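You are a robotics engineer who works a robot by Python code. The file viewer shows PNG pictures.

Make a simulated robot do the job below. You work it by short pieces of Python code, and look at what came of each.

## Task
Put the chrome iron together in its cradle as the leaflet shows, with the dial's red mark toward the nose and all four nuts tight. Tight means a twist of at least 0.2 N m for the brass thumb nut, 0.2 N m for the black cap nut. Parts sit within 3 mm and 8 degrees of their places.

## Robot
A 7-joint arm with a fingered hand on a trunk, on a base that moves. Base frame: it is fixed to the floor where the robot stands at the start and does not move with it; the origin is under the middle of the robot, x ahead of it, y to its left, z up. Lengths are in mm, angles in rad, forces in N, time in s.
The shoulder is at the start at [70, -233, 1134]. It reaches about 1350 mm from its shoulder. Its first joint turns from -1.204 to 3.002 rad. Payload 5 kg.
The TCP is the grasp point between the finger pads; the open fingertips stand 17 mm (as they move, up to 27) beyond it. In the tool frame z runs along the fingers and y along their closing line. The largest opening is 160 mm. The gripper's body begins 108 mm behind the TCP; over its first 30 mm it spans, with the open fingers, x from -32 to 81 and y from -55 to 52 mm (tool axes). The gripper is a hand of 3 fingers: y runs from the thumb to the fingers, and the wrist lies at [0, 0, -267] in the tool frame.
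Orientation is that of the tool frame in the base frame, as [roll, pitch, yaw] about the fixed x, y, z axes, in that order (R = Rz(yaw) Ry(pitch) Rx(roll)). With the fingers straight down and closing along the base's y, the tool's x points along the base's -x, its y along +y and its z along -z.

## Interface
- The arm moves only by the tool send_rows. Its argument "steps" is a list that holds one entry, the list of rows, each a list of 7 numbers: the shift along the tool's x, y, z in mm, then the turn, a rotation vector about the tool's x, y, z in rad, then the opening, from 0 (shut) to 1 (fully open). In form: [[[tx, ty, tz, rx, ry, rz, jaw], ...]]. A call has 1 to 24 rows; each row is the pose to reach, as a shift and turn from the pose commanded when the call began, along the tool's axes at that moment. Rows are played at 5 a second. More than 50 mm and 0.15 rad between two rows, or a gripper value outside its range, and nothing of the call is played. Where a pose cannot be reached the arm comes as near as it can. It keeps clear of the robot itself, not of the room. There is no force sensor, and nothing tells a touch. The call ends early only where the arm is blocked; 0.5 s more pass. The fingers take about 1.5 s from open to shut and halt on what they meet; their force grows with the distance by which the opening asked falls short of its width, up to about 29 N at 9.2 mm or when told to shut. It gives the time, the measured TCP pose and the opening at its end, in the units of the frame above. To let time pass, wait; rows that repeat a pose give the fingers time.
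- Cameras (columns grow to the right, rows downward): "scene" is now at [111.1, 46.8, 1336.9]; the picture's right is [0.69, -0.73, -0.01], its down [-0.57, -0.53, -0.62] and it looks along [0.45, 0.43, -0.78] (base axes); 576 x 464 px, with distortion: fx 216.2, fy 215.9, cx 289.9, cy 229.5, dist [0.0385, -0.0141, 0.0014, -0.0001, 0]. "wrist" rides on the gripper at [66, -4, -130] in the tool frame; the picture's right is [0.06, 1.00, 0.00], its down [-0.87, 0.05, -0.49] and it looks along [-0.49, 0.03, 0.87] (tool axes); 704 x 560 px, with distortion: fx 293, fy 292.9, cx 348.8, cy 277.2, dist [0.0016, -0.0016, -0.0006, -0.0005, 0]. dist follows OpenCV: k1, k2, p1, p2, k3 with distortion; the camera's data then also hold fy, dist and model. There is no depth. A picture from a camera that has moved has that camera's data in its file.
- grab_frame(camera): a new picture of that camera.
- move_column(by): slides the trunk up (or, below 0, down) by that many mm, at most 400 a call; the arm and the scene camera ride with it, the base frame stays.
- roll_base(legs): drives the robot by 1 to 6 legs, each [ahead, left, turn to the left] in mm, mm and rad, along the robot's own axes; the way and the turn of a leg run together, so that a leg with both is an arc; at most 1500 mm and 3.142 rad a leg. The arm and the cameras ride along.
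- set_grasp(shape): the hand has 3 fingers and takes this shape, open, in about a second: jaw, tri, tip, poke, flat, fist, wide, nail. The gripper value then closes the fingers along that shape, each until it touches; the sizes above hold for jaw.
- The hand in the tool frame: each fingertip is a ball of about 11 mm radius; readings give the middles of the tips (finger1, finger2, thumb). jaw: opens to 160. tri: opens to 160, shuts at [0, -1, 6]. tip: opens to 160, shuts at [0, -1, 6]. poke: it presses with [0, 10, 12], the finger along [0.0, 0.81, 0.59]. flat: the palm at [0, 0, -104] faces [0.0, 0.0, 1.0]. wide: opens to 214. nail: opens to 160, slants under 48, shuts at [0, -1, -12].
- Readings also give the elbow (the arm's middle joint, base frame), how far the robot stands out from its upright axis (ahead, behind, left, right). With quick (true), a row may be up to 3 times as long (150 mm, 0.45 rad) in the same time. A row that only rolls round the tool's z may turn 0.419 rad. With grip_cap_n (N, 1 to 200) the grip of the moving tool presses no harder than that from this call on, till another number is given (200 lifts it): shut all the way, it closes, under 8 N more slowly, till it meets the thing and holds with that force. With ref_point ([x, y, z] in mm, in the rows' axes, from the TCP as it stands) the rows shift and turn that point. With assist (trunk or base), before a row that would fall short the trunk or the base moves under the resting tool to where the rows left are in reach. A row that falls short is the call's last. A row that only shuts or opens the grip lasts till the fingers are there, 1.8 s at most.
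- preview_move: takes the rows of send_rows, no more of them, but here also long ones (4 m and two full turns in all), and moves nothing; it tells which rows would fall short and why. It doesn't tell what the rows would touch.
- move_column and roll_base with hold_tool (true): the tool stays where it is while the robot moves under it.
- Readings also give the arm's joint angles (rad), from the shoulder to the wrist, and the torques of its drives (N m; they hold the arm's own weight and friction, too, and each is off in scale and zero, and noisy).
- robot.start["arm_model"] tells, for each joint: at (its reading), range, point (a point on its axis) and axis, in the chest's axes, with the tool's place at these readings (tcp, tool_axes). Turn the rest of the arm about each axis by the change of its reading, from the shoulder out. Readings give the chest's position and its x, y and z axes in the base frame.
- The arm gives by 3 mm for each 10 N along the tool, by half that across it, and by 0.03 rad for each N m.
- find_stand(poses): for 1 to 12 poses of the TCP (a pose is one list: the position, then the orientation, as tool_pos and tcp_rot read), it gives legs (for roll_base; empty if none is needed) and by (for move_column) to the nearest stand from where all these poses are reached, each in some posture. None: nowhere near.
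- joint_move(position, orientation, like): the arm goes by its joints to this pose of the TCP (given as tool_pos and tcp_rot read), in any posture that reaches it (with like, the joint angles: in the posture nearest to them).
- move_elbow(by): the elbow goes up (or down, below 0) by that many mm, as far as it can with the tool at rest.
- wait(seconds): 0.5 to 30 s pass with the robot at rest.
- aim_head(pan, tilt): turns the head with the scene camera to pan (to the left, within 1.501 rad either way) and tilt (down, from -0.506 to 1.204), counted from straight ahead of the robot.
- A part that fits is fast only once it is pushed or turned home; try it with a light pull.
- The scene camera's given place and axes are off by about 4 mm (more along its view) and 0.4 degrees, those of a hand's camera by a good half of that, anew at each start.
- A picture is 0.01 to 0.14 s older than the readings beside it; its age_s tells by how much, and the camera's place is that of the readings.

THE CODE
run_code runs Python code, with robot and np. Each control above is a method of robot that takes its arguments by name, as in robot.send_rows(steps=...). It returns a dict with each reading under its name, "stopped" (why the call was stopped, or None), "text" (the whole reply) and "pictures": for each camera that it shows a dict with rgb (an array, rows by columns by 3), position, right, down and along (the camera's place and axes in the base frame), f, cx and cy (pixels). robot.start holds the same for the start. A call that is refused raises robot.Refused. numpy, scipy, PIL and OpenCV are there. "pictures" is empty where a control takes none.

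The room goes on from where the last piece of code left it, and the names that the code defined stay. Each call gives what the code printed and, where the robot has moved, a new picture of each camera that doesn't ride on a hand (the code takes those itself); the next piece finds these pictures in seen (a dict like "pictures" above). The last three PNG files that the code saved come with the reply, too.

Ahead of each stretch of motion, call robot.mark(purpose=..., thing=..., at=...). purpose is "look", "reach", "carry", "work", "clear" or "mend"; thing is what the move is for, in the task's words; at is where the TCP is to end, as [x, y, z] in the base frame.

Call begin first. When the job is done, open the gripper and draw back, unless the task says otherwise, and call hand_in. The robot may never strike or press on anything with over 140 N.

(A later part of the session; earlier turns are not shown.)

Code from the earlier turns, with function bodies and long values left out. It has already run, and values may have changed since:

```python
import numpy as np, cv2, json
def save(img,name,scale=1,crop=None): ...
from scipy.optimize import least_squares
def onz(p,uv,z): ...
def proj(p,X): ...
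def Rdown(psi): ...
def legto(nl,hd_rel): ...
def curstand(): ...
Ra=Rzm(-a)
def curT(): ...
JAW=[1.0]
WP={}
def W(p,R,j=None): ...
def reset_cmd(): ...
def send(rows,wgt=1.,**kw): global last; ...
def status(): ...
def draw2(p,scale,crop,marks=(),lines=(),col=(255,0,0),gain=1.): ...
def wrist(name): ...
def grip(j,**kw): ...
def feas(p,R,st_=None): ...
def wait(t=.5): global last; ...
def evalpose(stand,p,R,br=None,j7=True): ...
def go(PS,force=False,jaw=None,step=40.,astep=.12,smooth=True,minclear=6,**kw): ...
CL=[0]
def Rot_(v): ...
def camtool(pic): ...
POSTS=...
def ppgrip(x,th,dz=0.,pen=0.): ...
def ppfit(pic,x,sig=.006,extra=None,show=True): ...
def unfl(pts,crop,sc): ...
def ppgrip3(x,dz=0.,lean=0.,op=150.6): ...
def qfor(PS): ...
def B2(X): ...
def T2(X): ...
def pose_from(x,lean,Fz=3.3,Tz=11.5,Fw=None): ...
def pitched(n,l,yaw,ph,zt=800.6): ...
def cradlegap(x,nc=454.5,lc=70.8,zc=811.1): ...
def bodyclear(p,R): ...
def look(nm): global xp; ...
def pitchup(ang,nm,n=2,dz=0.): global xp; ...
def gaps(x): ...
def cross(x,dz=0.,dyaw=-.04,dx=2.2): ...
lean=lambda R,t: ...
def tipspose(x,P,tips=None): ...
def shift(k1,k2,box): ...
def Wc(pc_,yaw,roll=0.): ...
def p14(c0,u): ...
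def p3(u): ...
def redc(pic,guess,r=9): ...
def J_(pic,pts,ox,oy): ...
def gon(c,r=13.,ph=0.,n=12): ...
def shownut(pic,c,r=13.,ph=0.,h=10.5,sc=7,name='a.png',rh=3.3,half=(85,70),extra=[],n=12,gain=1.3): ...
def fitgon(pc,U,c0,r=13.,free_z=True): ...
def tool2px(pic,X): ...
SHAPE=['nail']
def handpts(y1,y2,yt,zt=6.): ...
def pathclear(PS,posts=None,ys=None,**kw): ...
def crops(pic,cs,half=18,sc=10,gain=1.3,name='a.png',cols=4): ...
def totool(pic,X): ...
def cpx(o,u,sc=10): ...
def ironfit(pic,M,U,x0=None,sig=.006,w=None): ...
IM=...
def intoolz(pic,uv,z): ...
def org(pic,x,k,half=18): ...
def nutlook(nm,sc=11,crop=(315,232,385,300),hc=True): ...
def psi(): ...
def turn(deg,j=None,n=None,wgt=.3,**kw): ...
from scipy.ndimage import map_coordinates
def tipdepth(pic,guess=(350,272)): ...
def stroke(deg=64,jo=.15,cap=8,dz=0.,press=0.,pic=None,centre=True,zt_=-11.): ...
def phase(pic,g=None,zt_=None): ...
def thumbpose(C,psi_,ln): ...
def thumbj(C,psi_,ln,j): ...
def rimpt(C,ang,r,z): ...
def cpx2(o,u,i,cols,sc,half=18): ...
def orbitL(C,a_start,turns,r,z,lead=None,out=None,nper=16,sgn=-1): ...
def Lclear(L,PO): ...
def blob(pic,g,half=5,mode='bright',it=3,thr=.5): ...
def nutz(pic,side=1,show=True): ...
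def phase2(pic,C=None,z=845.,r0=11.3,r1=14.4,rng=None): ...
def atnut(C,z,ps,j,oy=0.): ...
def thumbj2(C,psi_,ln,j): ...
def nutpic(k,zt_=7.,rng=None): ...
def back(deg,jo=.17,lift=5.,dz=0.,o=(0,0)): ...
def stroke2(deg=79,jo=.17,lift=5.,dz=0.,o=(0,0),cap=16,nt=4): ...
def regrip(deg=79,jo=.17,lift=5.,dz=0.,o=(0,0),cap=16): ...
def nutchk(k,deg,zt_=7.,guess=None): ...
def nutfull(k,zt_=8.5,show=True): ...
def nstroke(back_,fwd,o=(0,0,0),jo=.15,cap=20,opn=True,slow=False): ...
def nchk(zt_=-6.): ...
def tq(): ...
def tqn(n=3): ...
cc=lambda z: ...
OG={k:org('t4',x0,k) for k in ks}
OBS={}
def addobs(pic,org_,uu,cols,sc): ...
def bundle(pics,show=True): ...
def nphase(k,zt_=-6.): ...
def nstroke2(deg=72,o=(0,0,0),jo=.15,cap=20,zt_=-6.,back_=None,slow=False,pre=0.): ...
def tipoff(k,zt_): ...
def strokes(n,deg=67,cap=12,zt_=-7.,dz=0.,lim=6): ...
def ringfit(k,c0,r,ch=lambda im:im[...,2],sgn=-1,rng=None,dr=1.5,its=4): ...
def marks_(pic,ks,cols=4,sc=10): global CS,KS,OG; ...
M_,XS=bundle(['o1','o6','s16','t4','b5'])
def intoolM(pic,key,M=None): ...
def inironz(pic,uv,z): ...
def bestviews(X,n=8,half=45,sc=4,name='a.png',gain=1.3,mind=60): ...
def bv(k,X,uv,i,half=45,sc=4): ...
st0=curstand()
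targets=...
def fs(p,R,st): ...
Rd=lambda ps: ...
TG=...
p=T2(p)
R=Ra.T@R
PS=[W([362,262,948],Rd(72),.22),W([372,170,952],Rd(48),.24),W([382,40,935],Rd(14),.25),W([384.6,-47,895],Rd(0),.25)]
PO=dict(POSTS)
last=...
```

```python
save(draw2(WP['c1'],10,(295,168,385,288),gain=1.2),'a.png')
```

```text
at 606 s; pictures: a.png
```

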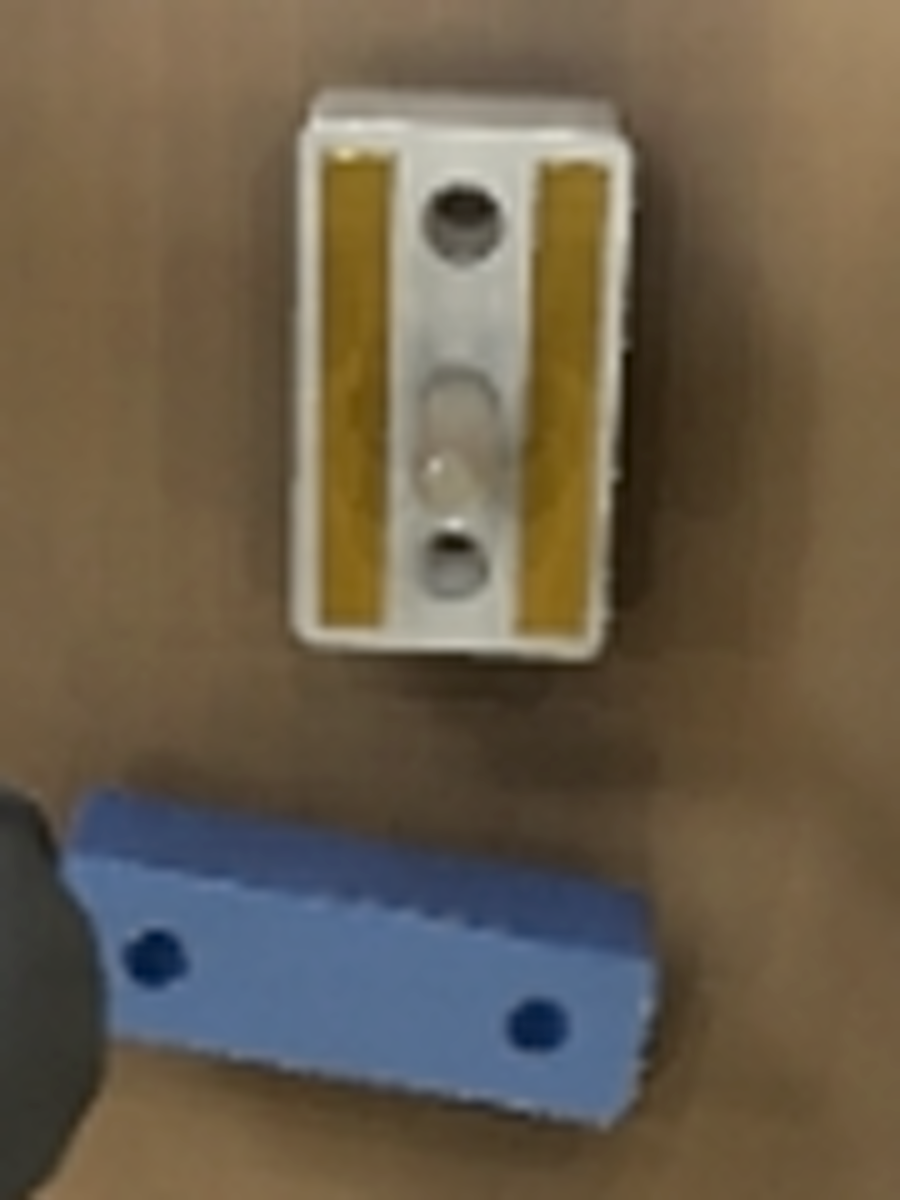

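```python
pc=camtool('c1');o=np.array([295,168])
PTS={'h1':(463,224),'h2':(454,564),'c1':(298,127),'c2':(634,137),'c3':(601,660),'c4':(290,644),'b1':(157,958),'b2':(537,1025),'bc2':(657,962),'bc3':(612,1128),'bc1':(64,850)}
for z in(812,814):
    Q={k:T2(onz(pc,cpx(o,u,10),z)) for k,u in PTS.items()};print(z,{k:v[:2].round(1).tolist() for k,v in Q.items()},np.linalg.norm(Q['h1']-Q['h2']),np.linalg.norm(Q['b1']-Q['b2']))
```

```text
812 {'h1': [384.3, -122.8], 'h2': [385.2, -148.8], 'c1': [372.1, -116.7], 'c2': [396.3, -115.7], 'c3': [397.2, -155.9], 'c4': [372.6, -156.3], 'b1': [362.3, -185.0], 'b2': [394.5, -189.1], 'bc2': [404.1, -182.4], 'bc3': [401.7, -198.8], 'bc1': [354.7, -175.6]} 26.077501664610658 32.435673451479815
814 {'h1': [384.3, -122.3], 'h2': [385.2, -148.1], 'c1': [372.2, -116.3], 'c2': [396.2, -115.3], 'c3': [397.1, -155.2], 'c4': [372.7, -155.6], 'b1': [362.6, -183.9], 'b2': [394.4, -188.0], 'bc2': [403.9, -181.4], 'bc3': [401.6, -197.6], 'bc1': [355.0, -174.6]} 25.83883387171849 32.138814086146404
at 606 s; pictures: none, as the robot has not moved
```

```python
TH=np.array([384.75,-135.7]);Rb=Rd(2)
go([W(np.r_[TH+[.5,-2],850],Rb,.22),W(np.r_[TH+[0,-2],818],Rb,.22)],step=30.)
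wrist('c2');print(last['fingertips']);save(draw2(WP['c2'],7,(290,195,410,315),gain=1.2),'a.png')
```

```text
rows 4 err 0.0 clear min 90 end 90 q end [ 2.53  0.33 -2.23  1.68 -1.22  0.85  1.82] | every row is in reach
t 606.8 tcp [ 384.1 -137.5  816.2] z [ 0.001  0.003 -1.   ] y [0.999 0.033 0.002] meas-cmd [-0.3  0.  -0.9] [ 1.4 -1.1 -0.8] open 33.8 
   q [2.524, 0.335, -2.232, 1.682, -1.222, 0.845, 1.819] tq [43.92, 0.03, 13.36, -10.46, 0.03, -0.14, -0.16] clear 88 
[[15.3, 28.3, -11.1], [-14.7, 28.3, -11.7], [0.4, -30.6, -13.3]]
at 607 s; pictures: scene, a.png
```

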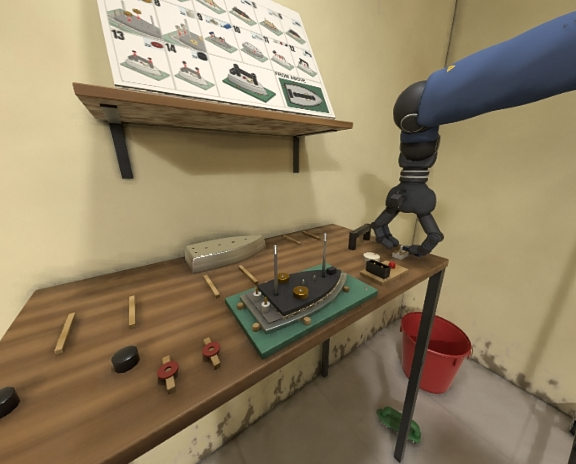

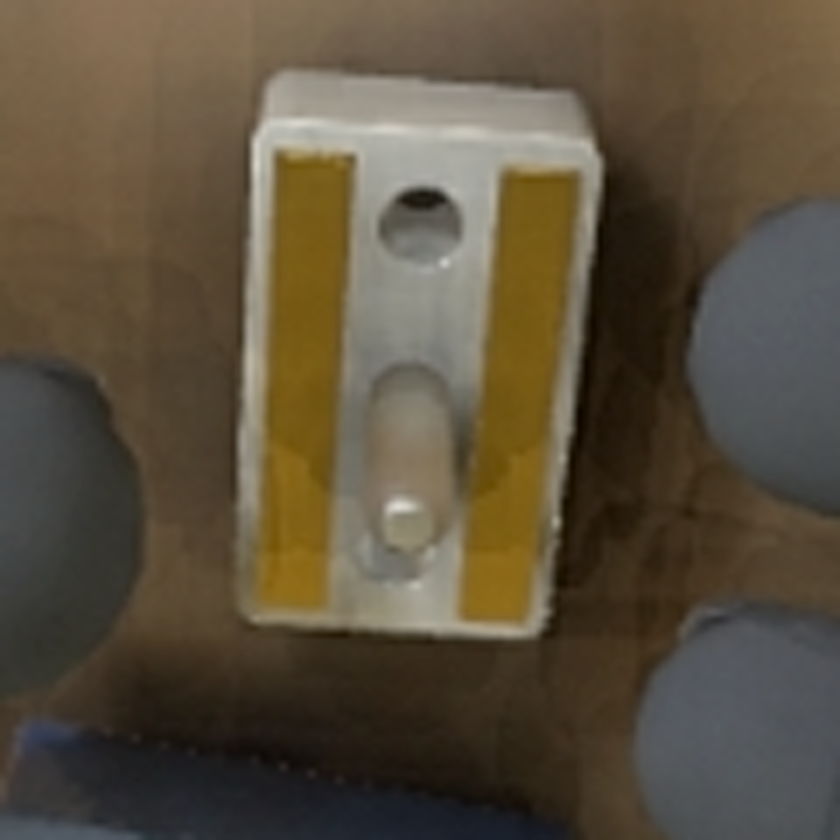

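```python
o=np.array([290,195]);SP=[(276,150),(356,152),(501,168),(581,174),(533,623),(458,619),(328,609),(256,606)]
Q=np.array([intoolz('c2',cpx(o,u,7),3.4) for u in SP]);h1=intoolz('c2',cpx(o,(421,228),7),3.4);c=Q.mean(0);ax=(Q[:4].mean(0)-Q[4:].mean(0));yaw=np.arctan2(ax[1],ax[0]);print((Q-c).round(2),h1-c,c,yaw)
for z in(-14,-16,-18):print(intoolz('c2',cpx(o,(404,522),7),z)-c)
d=np.array([c[0]-2,c[1]+.7,16.])
send([[*(d*[.8,.8,.45]),0,0,yaw*.5,.22],[*(d*[1,1,.85]),0,0,yaw,.22],[*d,0,0,yaw,.22],[*d,0,0,yaw,0.]],grip_cap_n=5);wait(.5);status()
wrist('c3');print(last['fingertips']);save(draw2(WP['c3'],7,(290,205,410,325),gain=1.3),'a.png')
```

```text
[[ 18.09 -10.32   0.  ]
 [ 18.31  -4.89   0.  ]
 [ 17.84   5.04   0.  ]
 [ 17.78  10.54   0.  ]
 [-18.08  10.64   0.  ]
 [-18.1    4.85   0.  ]
 [-17.87  -5.17   0.  ]
 [-17.97 -10.69   0.  ]] [13.196 -0.118  0.   ] [3.154 0.207 3.4  ] 0.005013159815850431
[ -0.648  -0.342 -17.4  ]
[  0.419  -0.401 -19.4  ]
[  1.487  -0.46  -21.4  ]
609.9 opening 20.0 tips [[14.5, 19.7, -12.1], [-14.1, 19.7, -12.3], [0.4, -22.6, -13.1]] tq [44.89, -1.9, 13.36, -11.29, -0.13, 0.01, 0.0] [ 385.9 -137.5  800.6]
t 609.9 tcp [ 385.9 -137.5  800.6] z [ 0.001  0.004 -1.   ] y [0.999 0.033 0.002] meas-cmd [ 0.3 -0.8 -0. ] [ 2.2 -0.4  2.8] open 20.0 
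   q [2.505, 0.346, -2.22, 1.7, -1.211, 0.819, 1.84] tq [44.89, -1.9, 13.36, -11.29, -0.13, 0.01, 0.0] clear 73 
[[14.5, 19.7, -12.1], [-14.1, 19.7, -12.3], [0.4, -22.6, -13.1]]
at 610 s; pictures: scene, a.png
```

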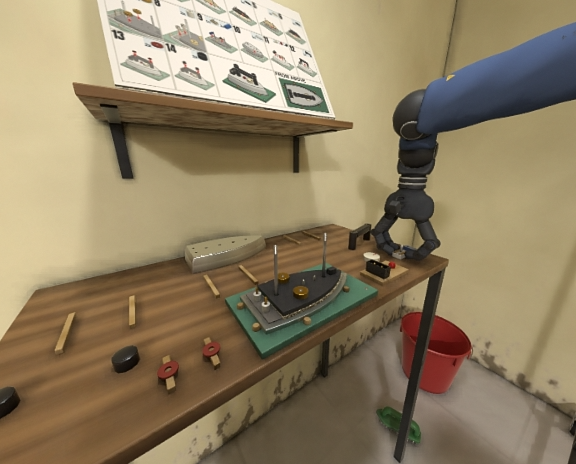

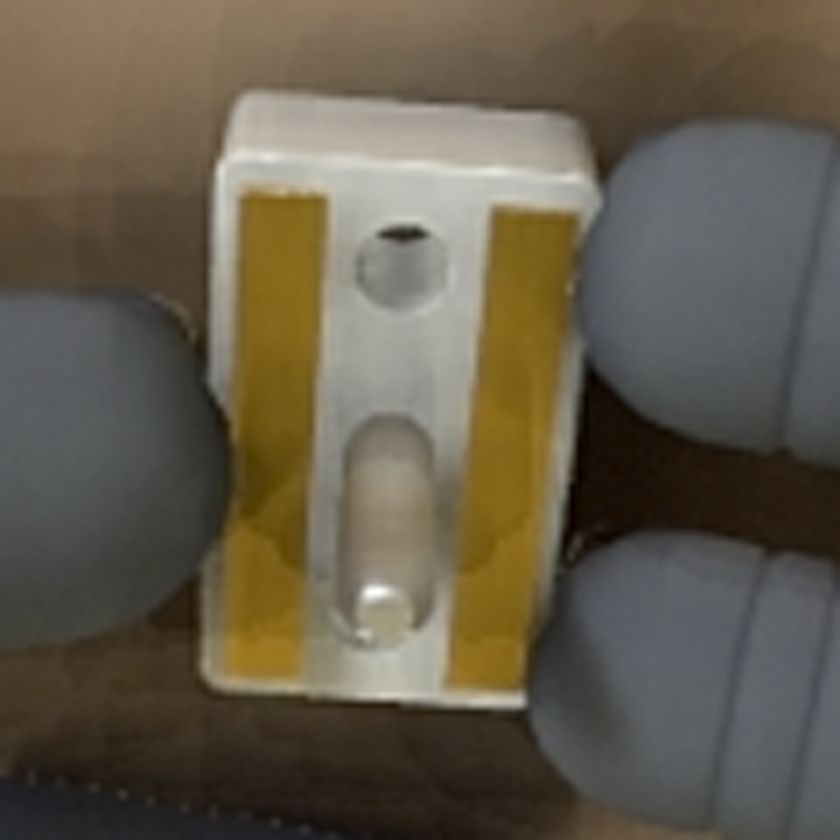

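```python
robot.mark(purpose='carry',thing='thermostat',at=B2([383,181.3,832.5]).tolist())
p=T2(curT()[0]);R0=Rd(-.3)
PS=[W(p+[0,0,12],Rb),W(p+[0,10,55],Rb),W([385,20,935],R0),W([383.5,150,948],R0),W([383.3,181.3,925],R0),W([383.3,181.3,870],R0),W([383.3,181.3,852],R0)]
PO=dict(POSTS);L=pathclear(PS,PO,step=36.,ys=(20,20,23))
print([T2(x[0]).round(0).tolist() for x in L])
```

```text
{'front': (15.3, 18, 11), 'sfar': (13.8, 0, 13), 'snear': (23.4, 36, 13), 'pin1': (19.2, 0, 13), 'pin2': (19.2, 18, 13)}
rows 14 err 0.0 clear min 87 end 99 q end [ 2.57  0.25 -1.74  2.   -1.19  0.9   2.5 ] | every row is in reach
[[386.0, -137.0, 819.0], [386.0, -128.0, 854.0], [386.0, -110.0, 878.0], [386.0, -81.0, 899.0], [385.0, -44.0, 916.0], [385.0, -6.0, 929.0], [385.0, 29.0, 936.0], [384.0, 65.0, 942.0], [384.0, 102.0, 946.0], [384.0, 138.0, 948.0], [383.0, 173.0, 938.0], [383.0, 181.0, 908.0], [383.0, 181.0, 870.0], [383.0, 181.0, 852.0]]
at 610 s; pictures: scene
```

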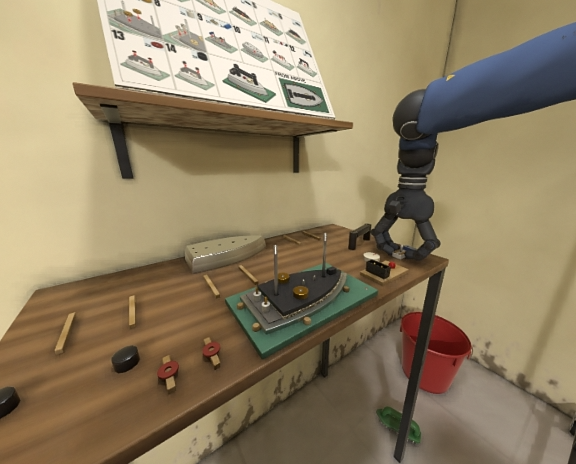

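```python
go(PS,step=36.)
wrist('c4');print(last['fingertips']);save(WP['c4']['rgb'],'b.png',1.5);save(draw2(WP['c4'],7,(290,205,410,325),gain=1.3),'c.png')
marks_('c4',['rt','sn','sf','ft','tn','tf','rb','fb'])
```

```text
rows 14 err 0.0 clear min 87 end 99 q end [ 2.57  0.25 -1.74  2.   -1.19  0.9   2.5 ] | every row is in reach
t 613.2 tcp [386.  182.4 850.9] z [-0.003 -0.001 -1.   ] y [ 1.    -0.01  -0.003] meas-cmd [ 1.4  0.2 -0.5] [2.4 1.6 2. ] open 20.0 
   q [2.573, 0.248, -1.759, 2.0, -1.171, 0.902, 2.519] tq [32.35, 6.51, 12.66, -12.22, 0.09, 0.01, -0.17] clear 95 
[[14.5, 19.7, -12.1], [-15.3, 19.2, -12.2], [0.4, -22.6, -13.1]]
['rt', 'sn', 'sf', 'ft', 'rb', 'fb']
at 613 s; pictures: scene, b.png, c.png, a.png
```

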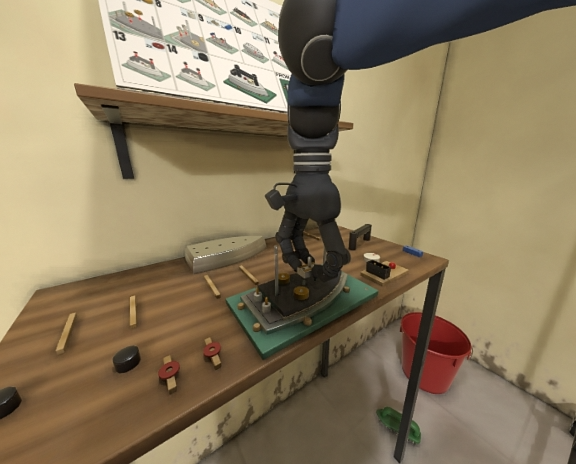

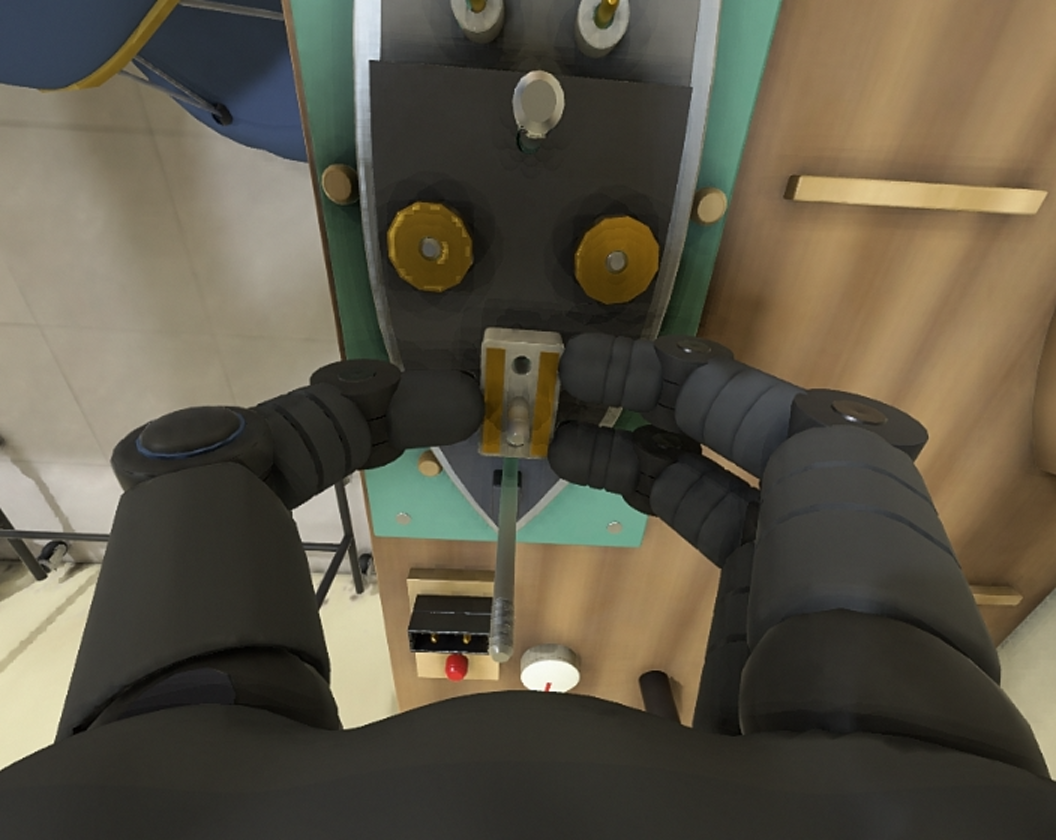

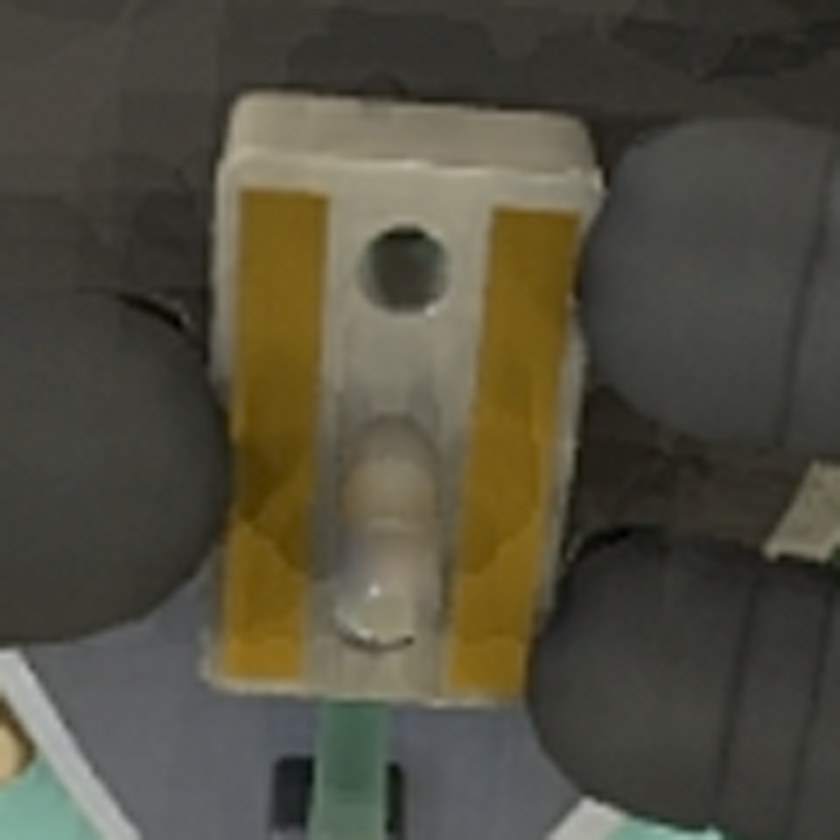

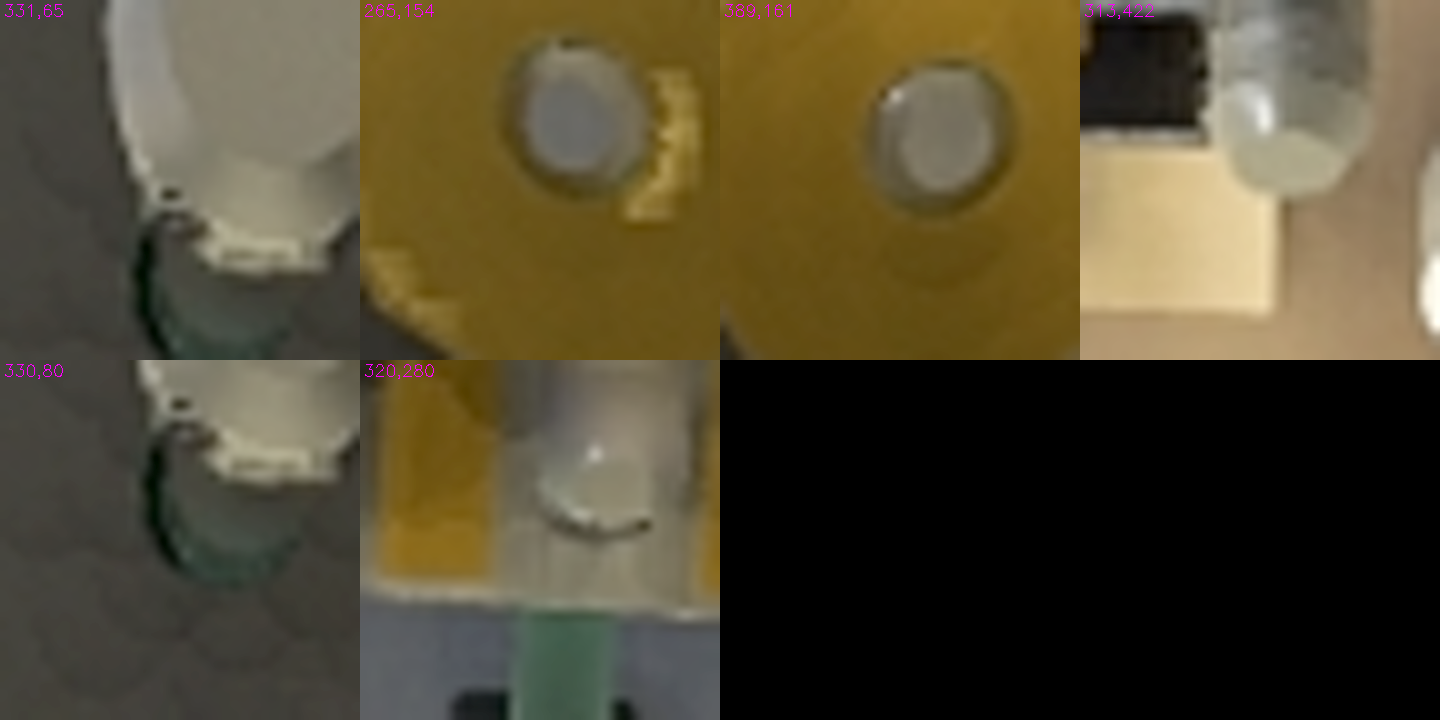

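```python
addobs('c4',OG,{'sn':(570,121),'sf':(944,134),'ft':(1289,164)},*CS)
def tipface(k,g,r0=9,half=26):
    im=WP[k]['rgb'].astype(float).mean(2);g=np.array(g,float)
    for it in range(4):
        P=[]
        for t in np.linspace(0,2*np.pi,48,endpoint=False):
            rr=np.arange(r0*.5,r0*1.5,.1);v=map_coordinates(im,[g[1]+rr*np.sin(t),g[0]+rr*np.cos(t)],order=3);i=np.abs(np.gradient(v)).argmax();P.append(g+rr[i]*np.array([np.cos(t),np.sin(t)]))
        e=cv2.fitEllipse(np.array(P,np.float32));g=np.array(e[0])
    return g,e[1]
save(draw2(WP['c4'],12,(335,40,385,100),gain=1.0),'a.png')
OBS['c4']['rt']=np.array([358.6,66.8])
M_,XS2=bundle(['o1','s16','t4','b5','c4']);XS.update(XS2)
TM=np.array([[18,-10.5,0],[18,-5,0],[18,5,0],[18,10.5,0],[-18,10.5,0],[-18,5,0],[-18,-5,0],[-18,-10.5,0],[13,0,0],[0,0,-18.6]])
def partfit(k,M,U,x0,w=None,sig=.05):
    """pose of a part in the tool frame (shift, rotvec)"""
    pc=camtool(k);P=WP[k];M=np.array(M,float);U=np.array(U,float);w=np.ones(len(M)) if w is None else np.array(w)
    X=lambda x:M@cv2.Rodrigues(x[3:])[0].T+x[:3]
    o=least_squares(lambda x:np.r_[((proj(pc,X(x)@P['tR'].T+P['tp'])-U)*w[:,None]).ravel()/.3,(x[3:5]-x0[3:5])/sig,(x[2]-x0[2])/1.],np.array(x0,float))
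    print(k,'part',o.x.round(3),'res',(proj(pc,X(o.x)@P['tR'].T+P['tp'])-U).round(1).tolist());return o.x
o=np.array([290,205]);U=[cpx(o,u,7) for u in[(240,188),(329,193),(491,207),(580,212),(458,0),(445,686),(304,681),(220,677),(404,269),(384,617)]]
xt=partfit('c4',TM,U,np.r_[2,0,-12,0,0,0],w=[1,1,1,1,0,.5,1,1,1,.4])
Rt_p=cv2.Rodrigues(xt[3:])[0]
for nm,y in(('p1',13),('p2',-13)):print(nm,intoolM('c4',nm).round(2),(xt[:3]+Rt_p@[y,0,12]).round(2))
```

```text
{'rt': [0.0, 0.0, 89.6], 'ft': [0.0, -106.0, 89.6], 'sn': [-28.0, -30.0, 13.0], 'sf': [28.0, -30.0, 13.0], 'rb': [-0.6, -0.0, 0.0], 'snb': [-28.6, -30.0, 0.0], 'fb': [-1.0, -106.0, 0.0], 'sfb': [27.4, -30.0, 0.0], 'p1': [-0.8, -56.8, 9.4], 'p2': [-0.9, -82.8, 9.4], 'tf': [16.5, 27.7, 15.4], 'tn': [-15.5, 27.7, 15.4]} cost 31.7
o1 [383.148 250.684 830.801  -0.003  -0.002   0.001] {'rt': [0.0, 0.1], 'ft': [-0.0, -0.0], 'p1': [-0.0, 0.1], 'p2': [-0.1, 0.2], 'sf': [0.1, -0.4]}
s16 [383.367 253.166 831.928  -0.002   0.003   0.002] {'rt': [0.9, -0.1], 'rb': [0.8, -0.4], 'sn': [0.3, 1.0], 'sf': [-0.4, 0.0], 'p2': [0.2, -0.6], 'ft': [-0.4, 0.1], 'fb': [0.5, -1.1], 'tf': [-0.0, -0.2], 'tn': [-0.2, -0.2]}
t4 [383.603 253.203 833.348  -0.001  -0.005  -0.006] {'rt': [0.1, -0.1], 'sf': [0.2, 0.2], 'p1': [0.3, 0.1], 'p2': [-0.1, -0.0], 'fb': [-0.8, -0.4], 'ft': [-0.1, -0.1], 'tn': [-0.3, 0.4], 'tf': [-0.0, -0.5]}
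b5 [383.609 253.433 832.247  -0.001   0.002  -0.009] {'rt': [-0.3, -0.1], 'sn': [0.3, -0.1], 'sf': [0.5, 0.2], 'p1': [0.1, 0.1], 'p2': [-0.4, -0.1], 'tn': [-0.3, -0.0], 'rb': [-0.6, 0.1], 'fb': [0.1, -0.2]}
c4 [384.585 254.889 832.888   0.005  -0.001  -0.009] {'sn': [-0.0, -0.1], 'sf': [-0.0, 0.3], 'ft': [0.2, -0.1], 'rt': [-0.2, -0.2]}
c4 part [  1.731  -0.99  -13.473  -0.001  -0.008   0.008] res [[-0.1, -0.1], [-0.0, 0.1], [0.0, -0.3], [0.0, -0.1], [9.2, 99.1], [-0.1, 0.4], [-0.4, -0.1], [0.4, -0.2], [0.1, 0.8], [0.4, -1.2]]
p1 [15.62 -2.91  8.85] [14.64 -0.88 -1.38]
p2 [-10.38  -2.99   9.  ] [-11.36  -1.08  -1.57]
at 613 s; pictures: a.png
```

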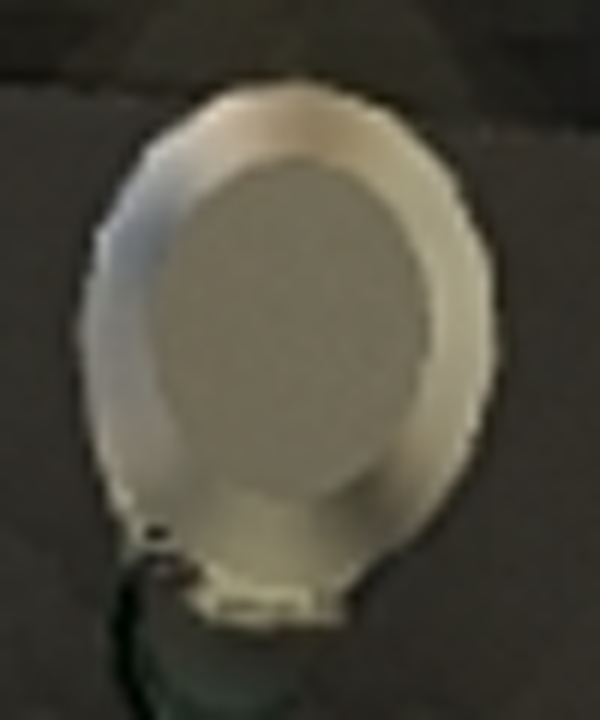

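```python
send([[1.2,-2,z,0,0,-.004,0.] for z in(3,7.5,11.5,15.5,19.3)]);status()
wrist('c5');print(last['fingertips'])
save(np.hstack([draw2(WP[k],6,(290,205,410,325),gain=1.4) for k in('c4','c5')]),'a.png')
```

```text
t 614.5 tcp [382.1 182.4 832.1] z [-0.003 -0.001 -1.   ] y [ 1.    -0.01  -0.003] meas-cmd [-0.4 -0.7 -0.1] [ 2.1  1.3 -2.3] open 18.1 
   q [2.555, 0.251, -1.761, 2.032, -1.147, 0.873, 2.55] tq [33.69, 6.87, 11.97, -11.51, -0.25, -0.02, -0.06] clear 101 
[[14.4, 18.5, -11.5], [-15.3, 17.9, -11.9], [-0.3, -21.8, -13.7]]
at 615 s; pictures: scene, a.png
```

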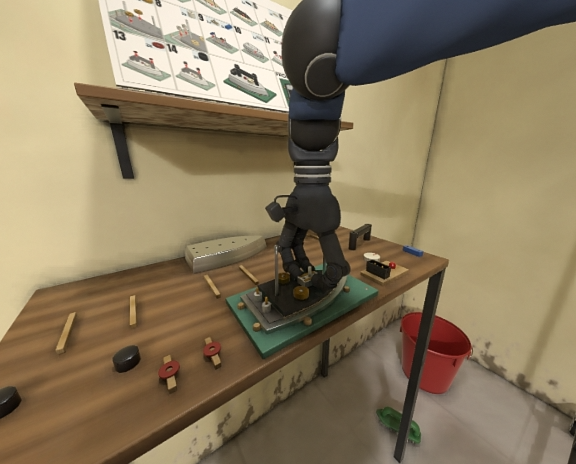

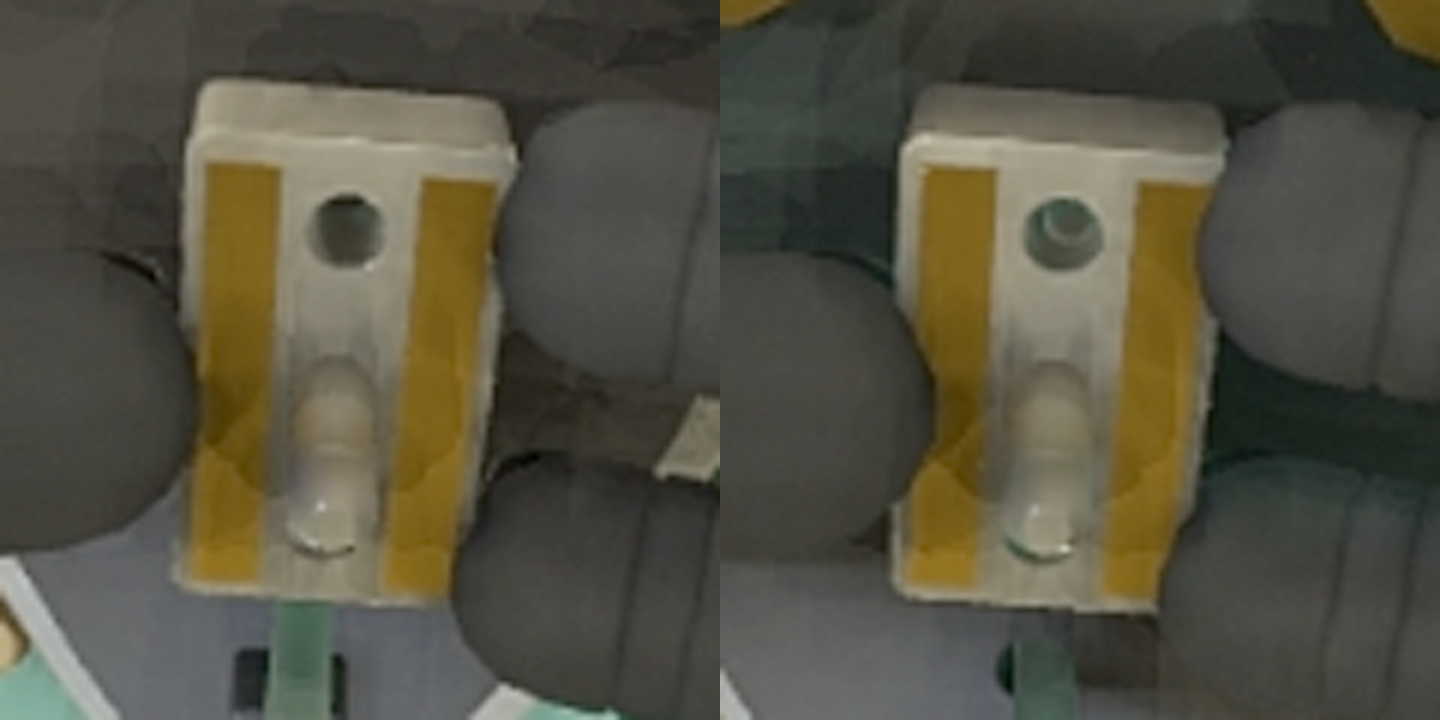

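```python
robot.mark(purpose='clear',thing='thermostat',at=B2([382,182,945]).tolist())
grip(.2,grip_cap_n=200);p=T2(curT()[0])
go([W(p+[0,0,25],R0,.21),W([383,182,900],R0,.25),W([383,178,962],R0,.28)],step=36.)
wrist('c6')
robot.mark(purpose='reach',thing='blue block',at=B2([378.4,-186.6,821]).tolist())
last=robot.set_grasp(shape='jaw');JAW[0]=1.;SHAPE[0]='jaw'
BL=np.array([378.4,-186.6]);Rb=Rd(-7.3);t_=np.r_[BL,0]-Rb[:,1]*1.6
POSTS['thermo']=(383,184,864,3)
PS=[W([383,110,962],R0,.8),W([381,-60,930],Rd(-4),.45),W(t_+[0,10,875],Rb,.37),W(t_+[0,0,845],Rb,.37)]
L=pathclear(PS,POSTS,step=38.)
if CL[0]>8:
    go(PS,step=38.);wrist('c7');print(last['fingertips']);save(draw2(WP['c7'],6,(280,195,420,305),gain=1.3),'a.png')
save(WP['c6']['rgb'],'b.png',1.5)
```

```text
opening 31.0 tips [[14.6, 26.2, -11.7], [-14.6, 26.3, -12.1], [0.5, -27.7, -13.3]]
rows 5 err 0.0 clear min 84 end 84 q end [ 2.74  0.22 -1.83  1.82 -1.27  1.1   2.29] | every row is in reach
t 617.7 tcp [383.1 178.4 963.1] z [-0.004  0.002 -1.   ] y [ 1.    -0.003 -0.004] meas-cmd [-0.3 -0.2  0.8] [ 3.3  4.2 -0.1] open 42.2 
   q [2.731, 0.216, -1.824, 1.82, -1.283, 1.098, 2.283] tq [28.63, 7.76, 10.06, -13.35, 0.05, -0.04, 0.07] clear 83 
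{}
rows 12 err 0.0 clear min 84 end 117 q end [ 2.54  0.31 -2.31  1.57 -1.25  0.9   1.84] | every row is in reach
rows 12 err 0.0 clear min 84 end 117 q end [ 2.54  0.31 -2.31  1.57 -1.25  0.9   1.84] | every row is in reach
t 622.2 tcp [ 377.3 -187.   843.3] z [ 0.003 -0.005 -1.   ] y [ 0.992 -0.127  0.004] meas-cmd [ 0.2 -0.7 -0.7] [-2.4  1.2 -0.6] open 58.5 
   q [2.546, 0.314, -2.313, 1.576, -1.248, 0.895, 1.845] tq [44.95, -1.43, 11.85, -12.12, -0.16, -0.02, -0.1] clear 115 
[[15.4, 40.2, 5.4], [-14.8, 40.7, 6.6], [1.0, -40.3, 5.5]]
at 622 s; pictures: scene, a.png, b.png
```

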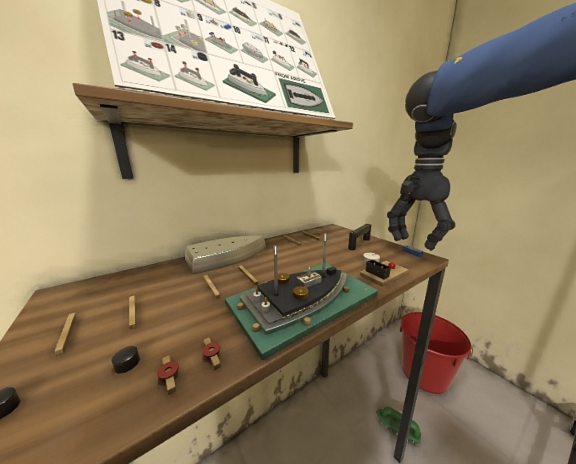

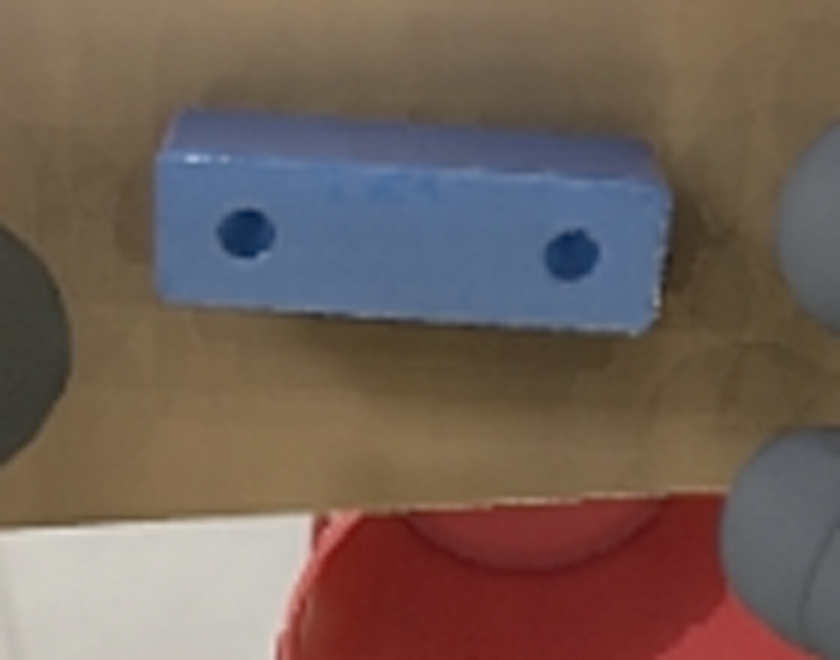

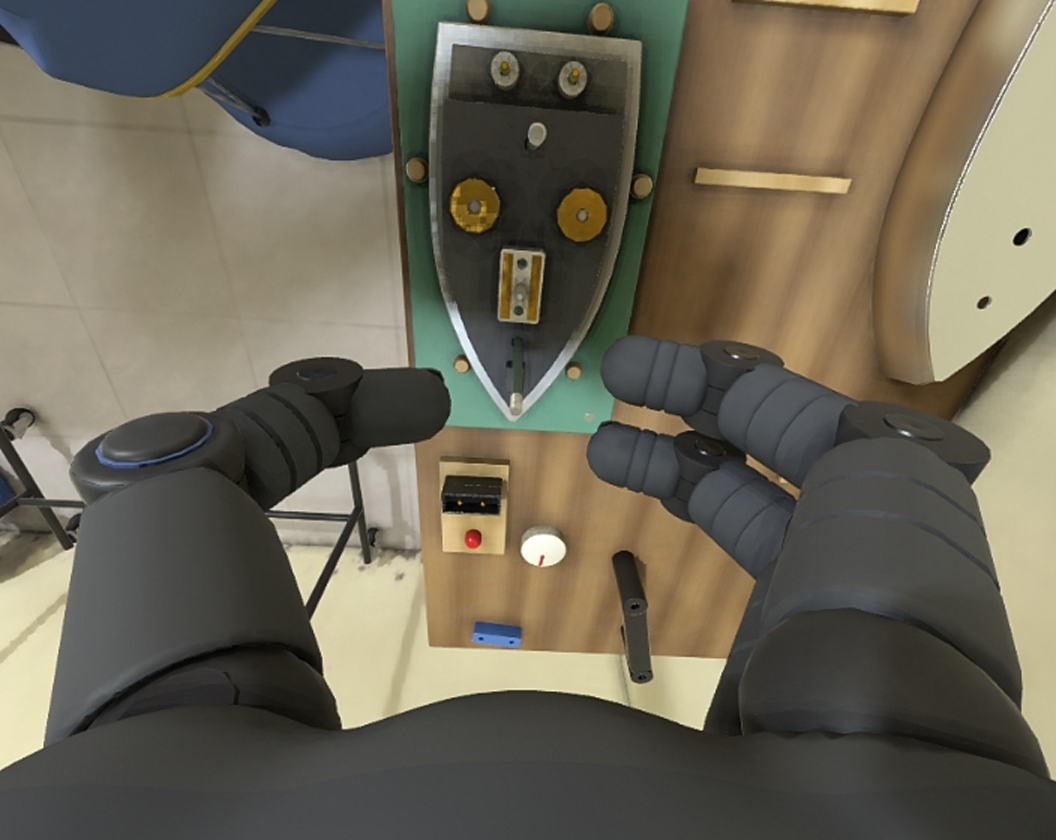

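```python
o=np.array([280,195]);U=[cpx(o,u,6) for u in[(246,234),(572,256),(157,155),(670,183),(650,331),(157,299),(183,108),(652,142)]]
BM=np.array([[0,-16,0],[0,16,0],[8,-25,0],[8,25,0],[-8,25,0],[-8,-25,0],[8,-24.3,12],[8,24.3,12]])
xb=partfit('c7',BM,U,np.r_[0,1.6,30.5,0,0,0],w=[1,1,.3,.3,.3,.3,.2,.2],sig=.01)
d=np.array([xb[0],xb[1]-1.6,xb[2]+12-19.6]);yaw=xb[5];print(d)
send([[*(d*[.8,.8,.45]),0,0,yaw*.5,.37],[*(d*[1,1,.85]),0,0,yaw,.37],[*d,0,0,yaw,.37]]);status()
wrist('c8');save(draw2(WP['c8'],6,(280,205,420,305),gain=1.3),'a.png');print(last['fingertips'])
```

```text
c7 part [ 1.339  0.077 30.519 -0.001  0.001  0.003] res [[0.2, 0.0], [-0.1, -0.1], [-0.4, -0.9], [0.5, 0.2], [0.1, 0.7], [-0.3, 0.7], [-1.0, 0.6], [-0.1, 0.3]]
[ 1.339 -1.523 22.919]
t 623.7 tcp [ 374.9 -185.8  821.8] z [ 0.003 -0.005 -1.   ] y [ 0.992 -0.127  0.004] meas-cmd [-0.9 -0.9  0.5] [-1.9  0.9  2.5] open 58.5 
   q [2.522, 0.337, -2.293, 1.613, -1.232, 0.853, 1.881] tq [46.45, -2.97, 13.36, -11.16, -0.11, -0.03, 0.06] clear 94 
[[15.4, 40.2, 5.4], [-14.8, 40.7, 6.6], [1.0, -40.3, 5.5]]
at 624 s; pictures: scene, a.png
```

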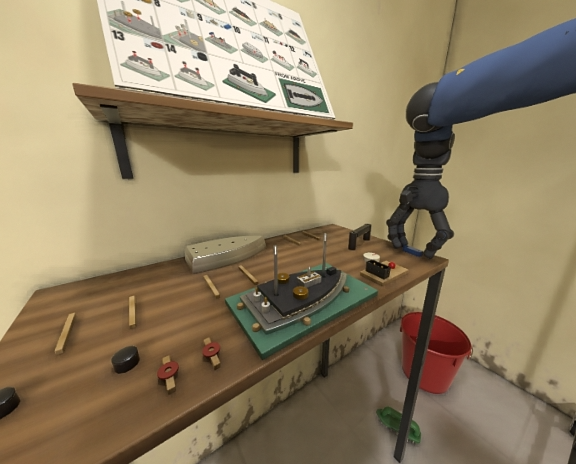

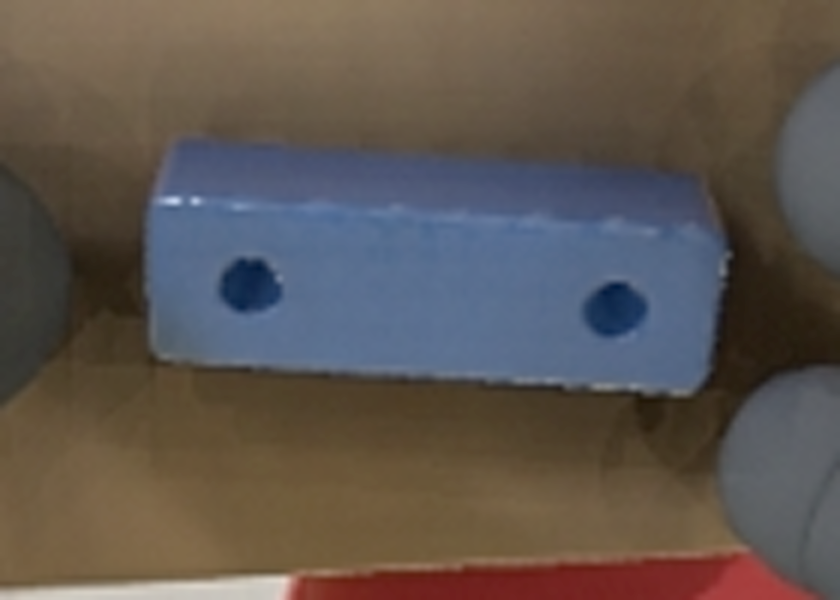

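```python
o=np.array([280,205]);U=[cpx(o,u,6) for u in[(251,285),(616,309),(149,198),(731,232),(706,394),(150,358)]]
xb=partfit('c8',BM[:6],U,np.r_[0,1.6,9,0,0,0],w=[1,1,.3,.3,.3,.3],sig=.01)
d=[xb[0],xb[1]-1.6,2.2];send([d+[0,0,0,.37]]);status()
grip(0,grip_cap_n=3);wait(.5);status();wrist('c9');save(draw2(WP['c9'],6,(280,205,420,305),gain=1.3),'a.png')
```

```text
c8 part [-0.185  2.413  8.168 -0.001  0.001  0.004] res [[0.2, 0.1], [-0.1, -0.1], [-0.1, -0.8], [-0.1, -0.1], [-0.5, 0.1], [-0.1, 0.3]]
t 624.4 tcp [ 376.3 -186.   818.8] z [ 0.003 -0.005 -1.   ] y [ 0.992 -0.127  0.004] meas-cmd [-0.2 -0.6 -0.3] [-1.9  0.8  2.4] open 58.5 
   q [2.519, 0.337, -2.293, 1.613, -1.23, 0.85, 1.883] tq [45.8, -2.42, 13.34, -11.7, -0.07, -0.03, -0.01] clear 91 
opening 43.7 tips [[14.9, 32.8, 6.6], [-15.2, 32.9, 7.5], [0.0, -34.6, 5.0]]
626.0 opening 42.6 tips [[14.9, 32.8, 6.6], [-14.8, 30.5, 6.8], [0.0, -34.6, 5.0]] tq [45.68, -2.15, 13.43, -12.23, 0.0, 0.05, -0.08] [ 376.3 -185.9  818.7]
t 626.0 tcp [ 376.3 -185.9  818.7] z [ 0.003 -0.005 -1.   ] y [ 0.992 -0.127  0.004] meas-cmd [-0.1 -0.4 -0.3] [-1.9  0.7  2.3] open 42.6 
   q [2.519, 0.337, -2.293, 1.613, -1.232, 0.85, 1.883] tq [45.68, -2.15, 13.43, -12.23, 0.0, 0.05, -0.08] clear 91
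at 626 s; pictures: scene, a.png
```

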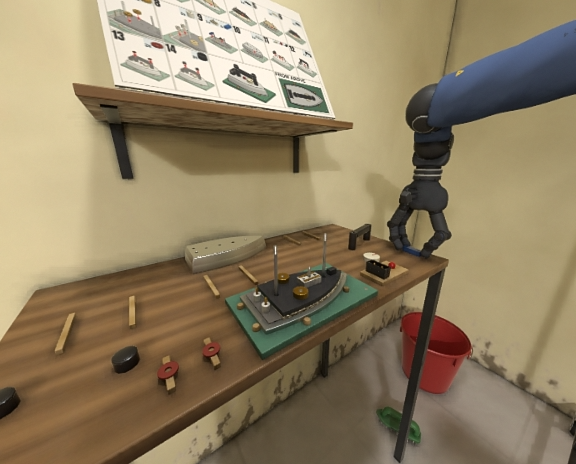

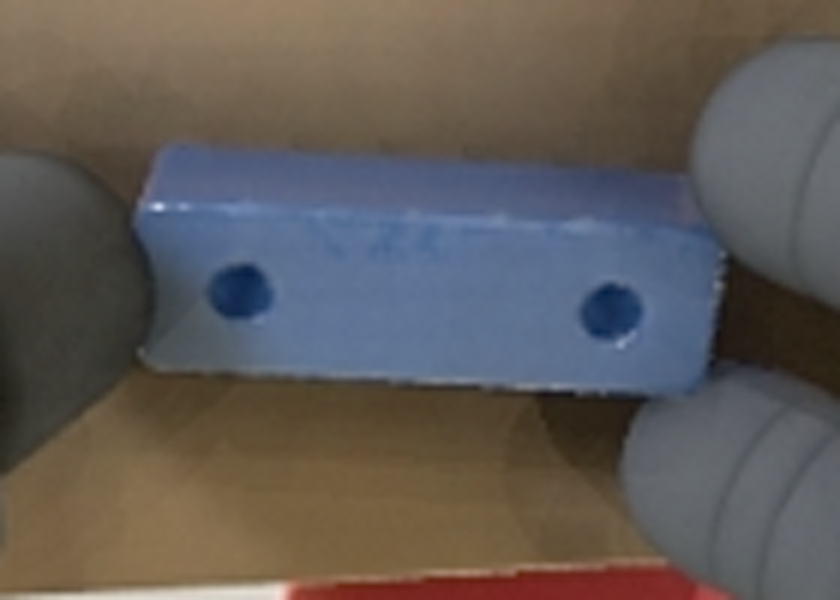

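```python
robot.mark(purpose='carry',thing='blue block',at=B2([383.5,281.5,853]).tolist())
send([[0,0,-4,0,0,0,0.],[0,0,-10,0,0,0,0.]],grip_cap_n=2.5);wrist('c10');print(last['fingertips'])
save(np.vstack([draw2(WP[k],6,(280,222,420,292),gain=1.3) for k in('c9','c10')]),'a.png')
```

```text
[[14.9, 32.8, 6.6], [-14.9, 30.9, 5.7], [0.0, -34.6, 5.0]]
at 627 s; pictures: scene, a.png
```

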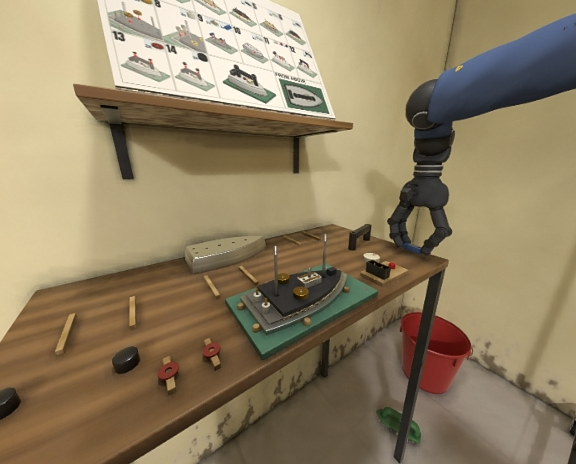

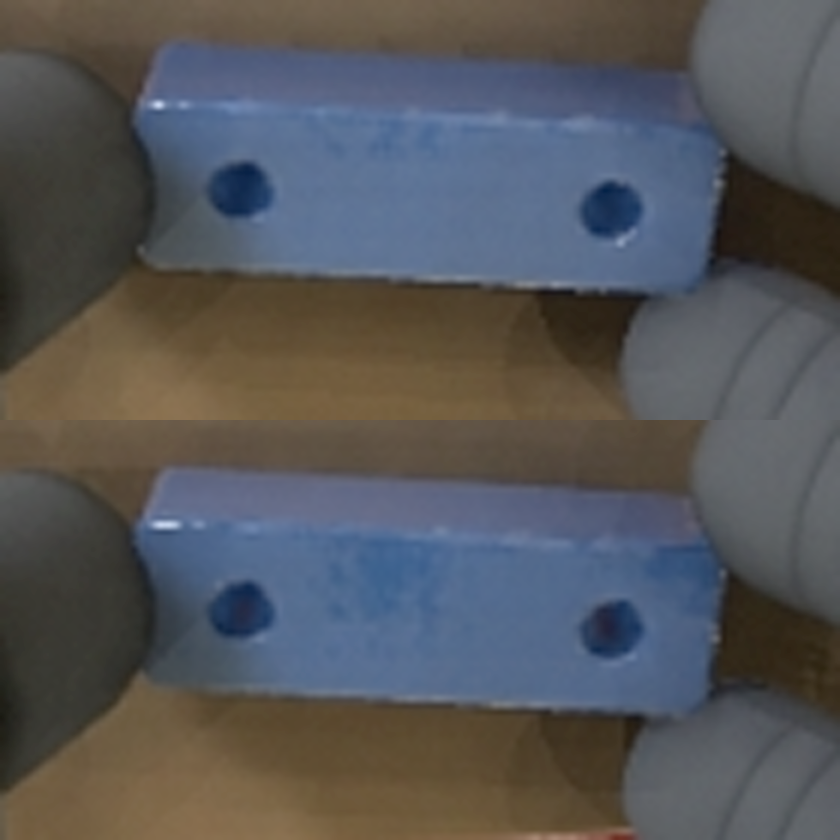

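```python
p=T2(curT()[0]);R0=Rd(-.3)
PS=[W(p+[0,15,40],Rb),W([381,-20,945],Rd(-4)),W([383.5,150,962],R0),W([383.7,258,962],R0),W([383.7,284,940],R0),W([383.7,282.6,895],R0),W([383.7,282.6,875],R0)]
L=pathclear(PS,POSTS,step=42.,ys=(32,32,35));print([T2(x[0]).round(0).tolist() for x in L])
go(PS,step=42.)
wrist('c11');print(last['fingertips']);save(WP['c11']['rgb'],'b.png',1.5);save(np.vstack([draw2(WP[k],6,(280,222,420,292),gain=1.3) for k in('c10','c11')]),'c.png')
x0=np.r_[384.6,254.9,832.5,0,0,-.008];IM['sp']=(-.85,-69.8,30.6)
marks_('c11',['rt','sn','sf','ft','sp','tn','tf','rb'])
```

```text
{'rear': (22.6, 18, 14), 'tfar': (18.0, 18, 15), 'tnear': (15.7, 36, 15)}
rows 16 err 0.0 clear min 84 end 98 q end [ 2.59  0.17 -1.6   2.   -1.16  0.95  2.69] | every row is in reach
[[377.0, -180.0, 849.0], [377.0, -162.0, 879.0], [378.0, -132.0, 902.0], [379.0, -95.0, 922.0], [380.0, -54.0, 937.0], [381.0, -16.0, 946.0], [382.0, 22.0, 952.0], [382.0, 62.0, 957.0], [383.0, 101.0, 960.0], [383.0, 141.0, 962.0], [384.0, 181.0, 962.0], [384.0, 222.0, 962.0], [384.0, 259.0, 962.0], [384.0, 284.0, 935.0], [384.0, 283.0, 895.0], [384.0, 283.0, 875.0]]
rows 16 err 0.0 clear min 84 end 98 q end [ 2.59  0.17 -1.6   2.   -1.16  0.95  2.69] | every row is in reach
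t 630.5 tcp [381.9 283.3 875.5] z [-0.001  0.001 -1.   ] y [ 1.    -0.008 -0.001] meas-cmd [-1.   0.7  0.1] [-0.9  1.2 -0.9] open 42.8 
   q [2.601, 0.175, -1.616, 2.007, -1.138, 0.958, 2.702] tq [29.61, 10.99, 10.83, -13.3, -0.14, -0.22, -0.2] clear 100 
[[14.9, 32.8, 6.6], [-15.0, 31.8, 6.4], [0.0, -34.6, 5.0]]
['rt', 'sn', 'sf', 'ft', 'sp', 'tn', 'tf', 'rb']
at 630 s; pictures: scene, b.png, c.png, a.png
```

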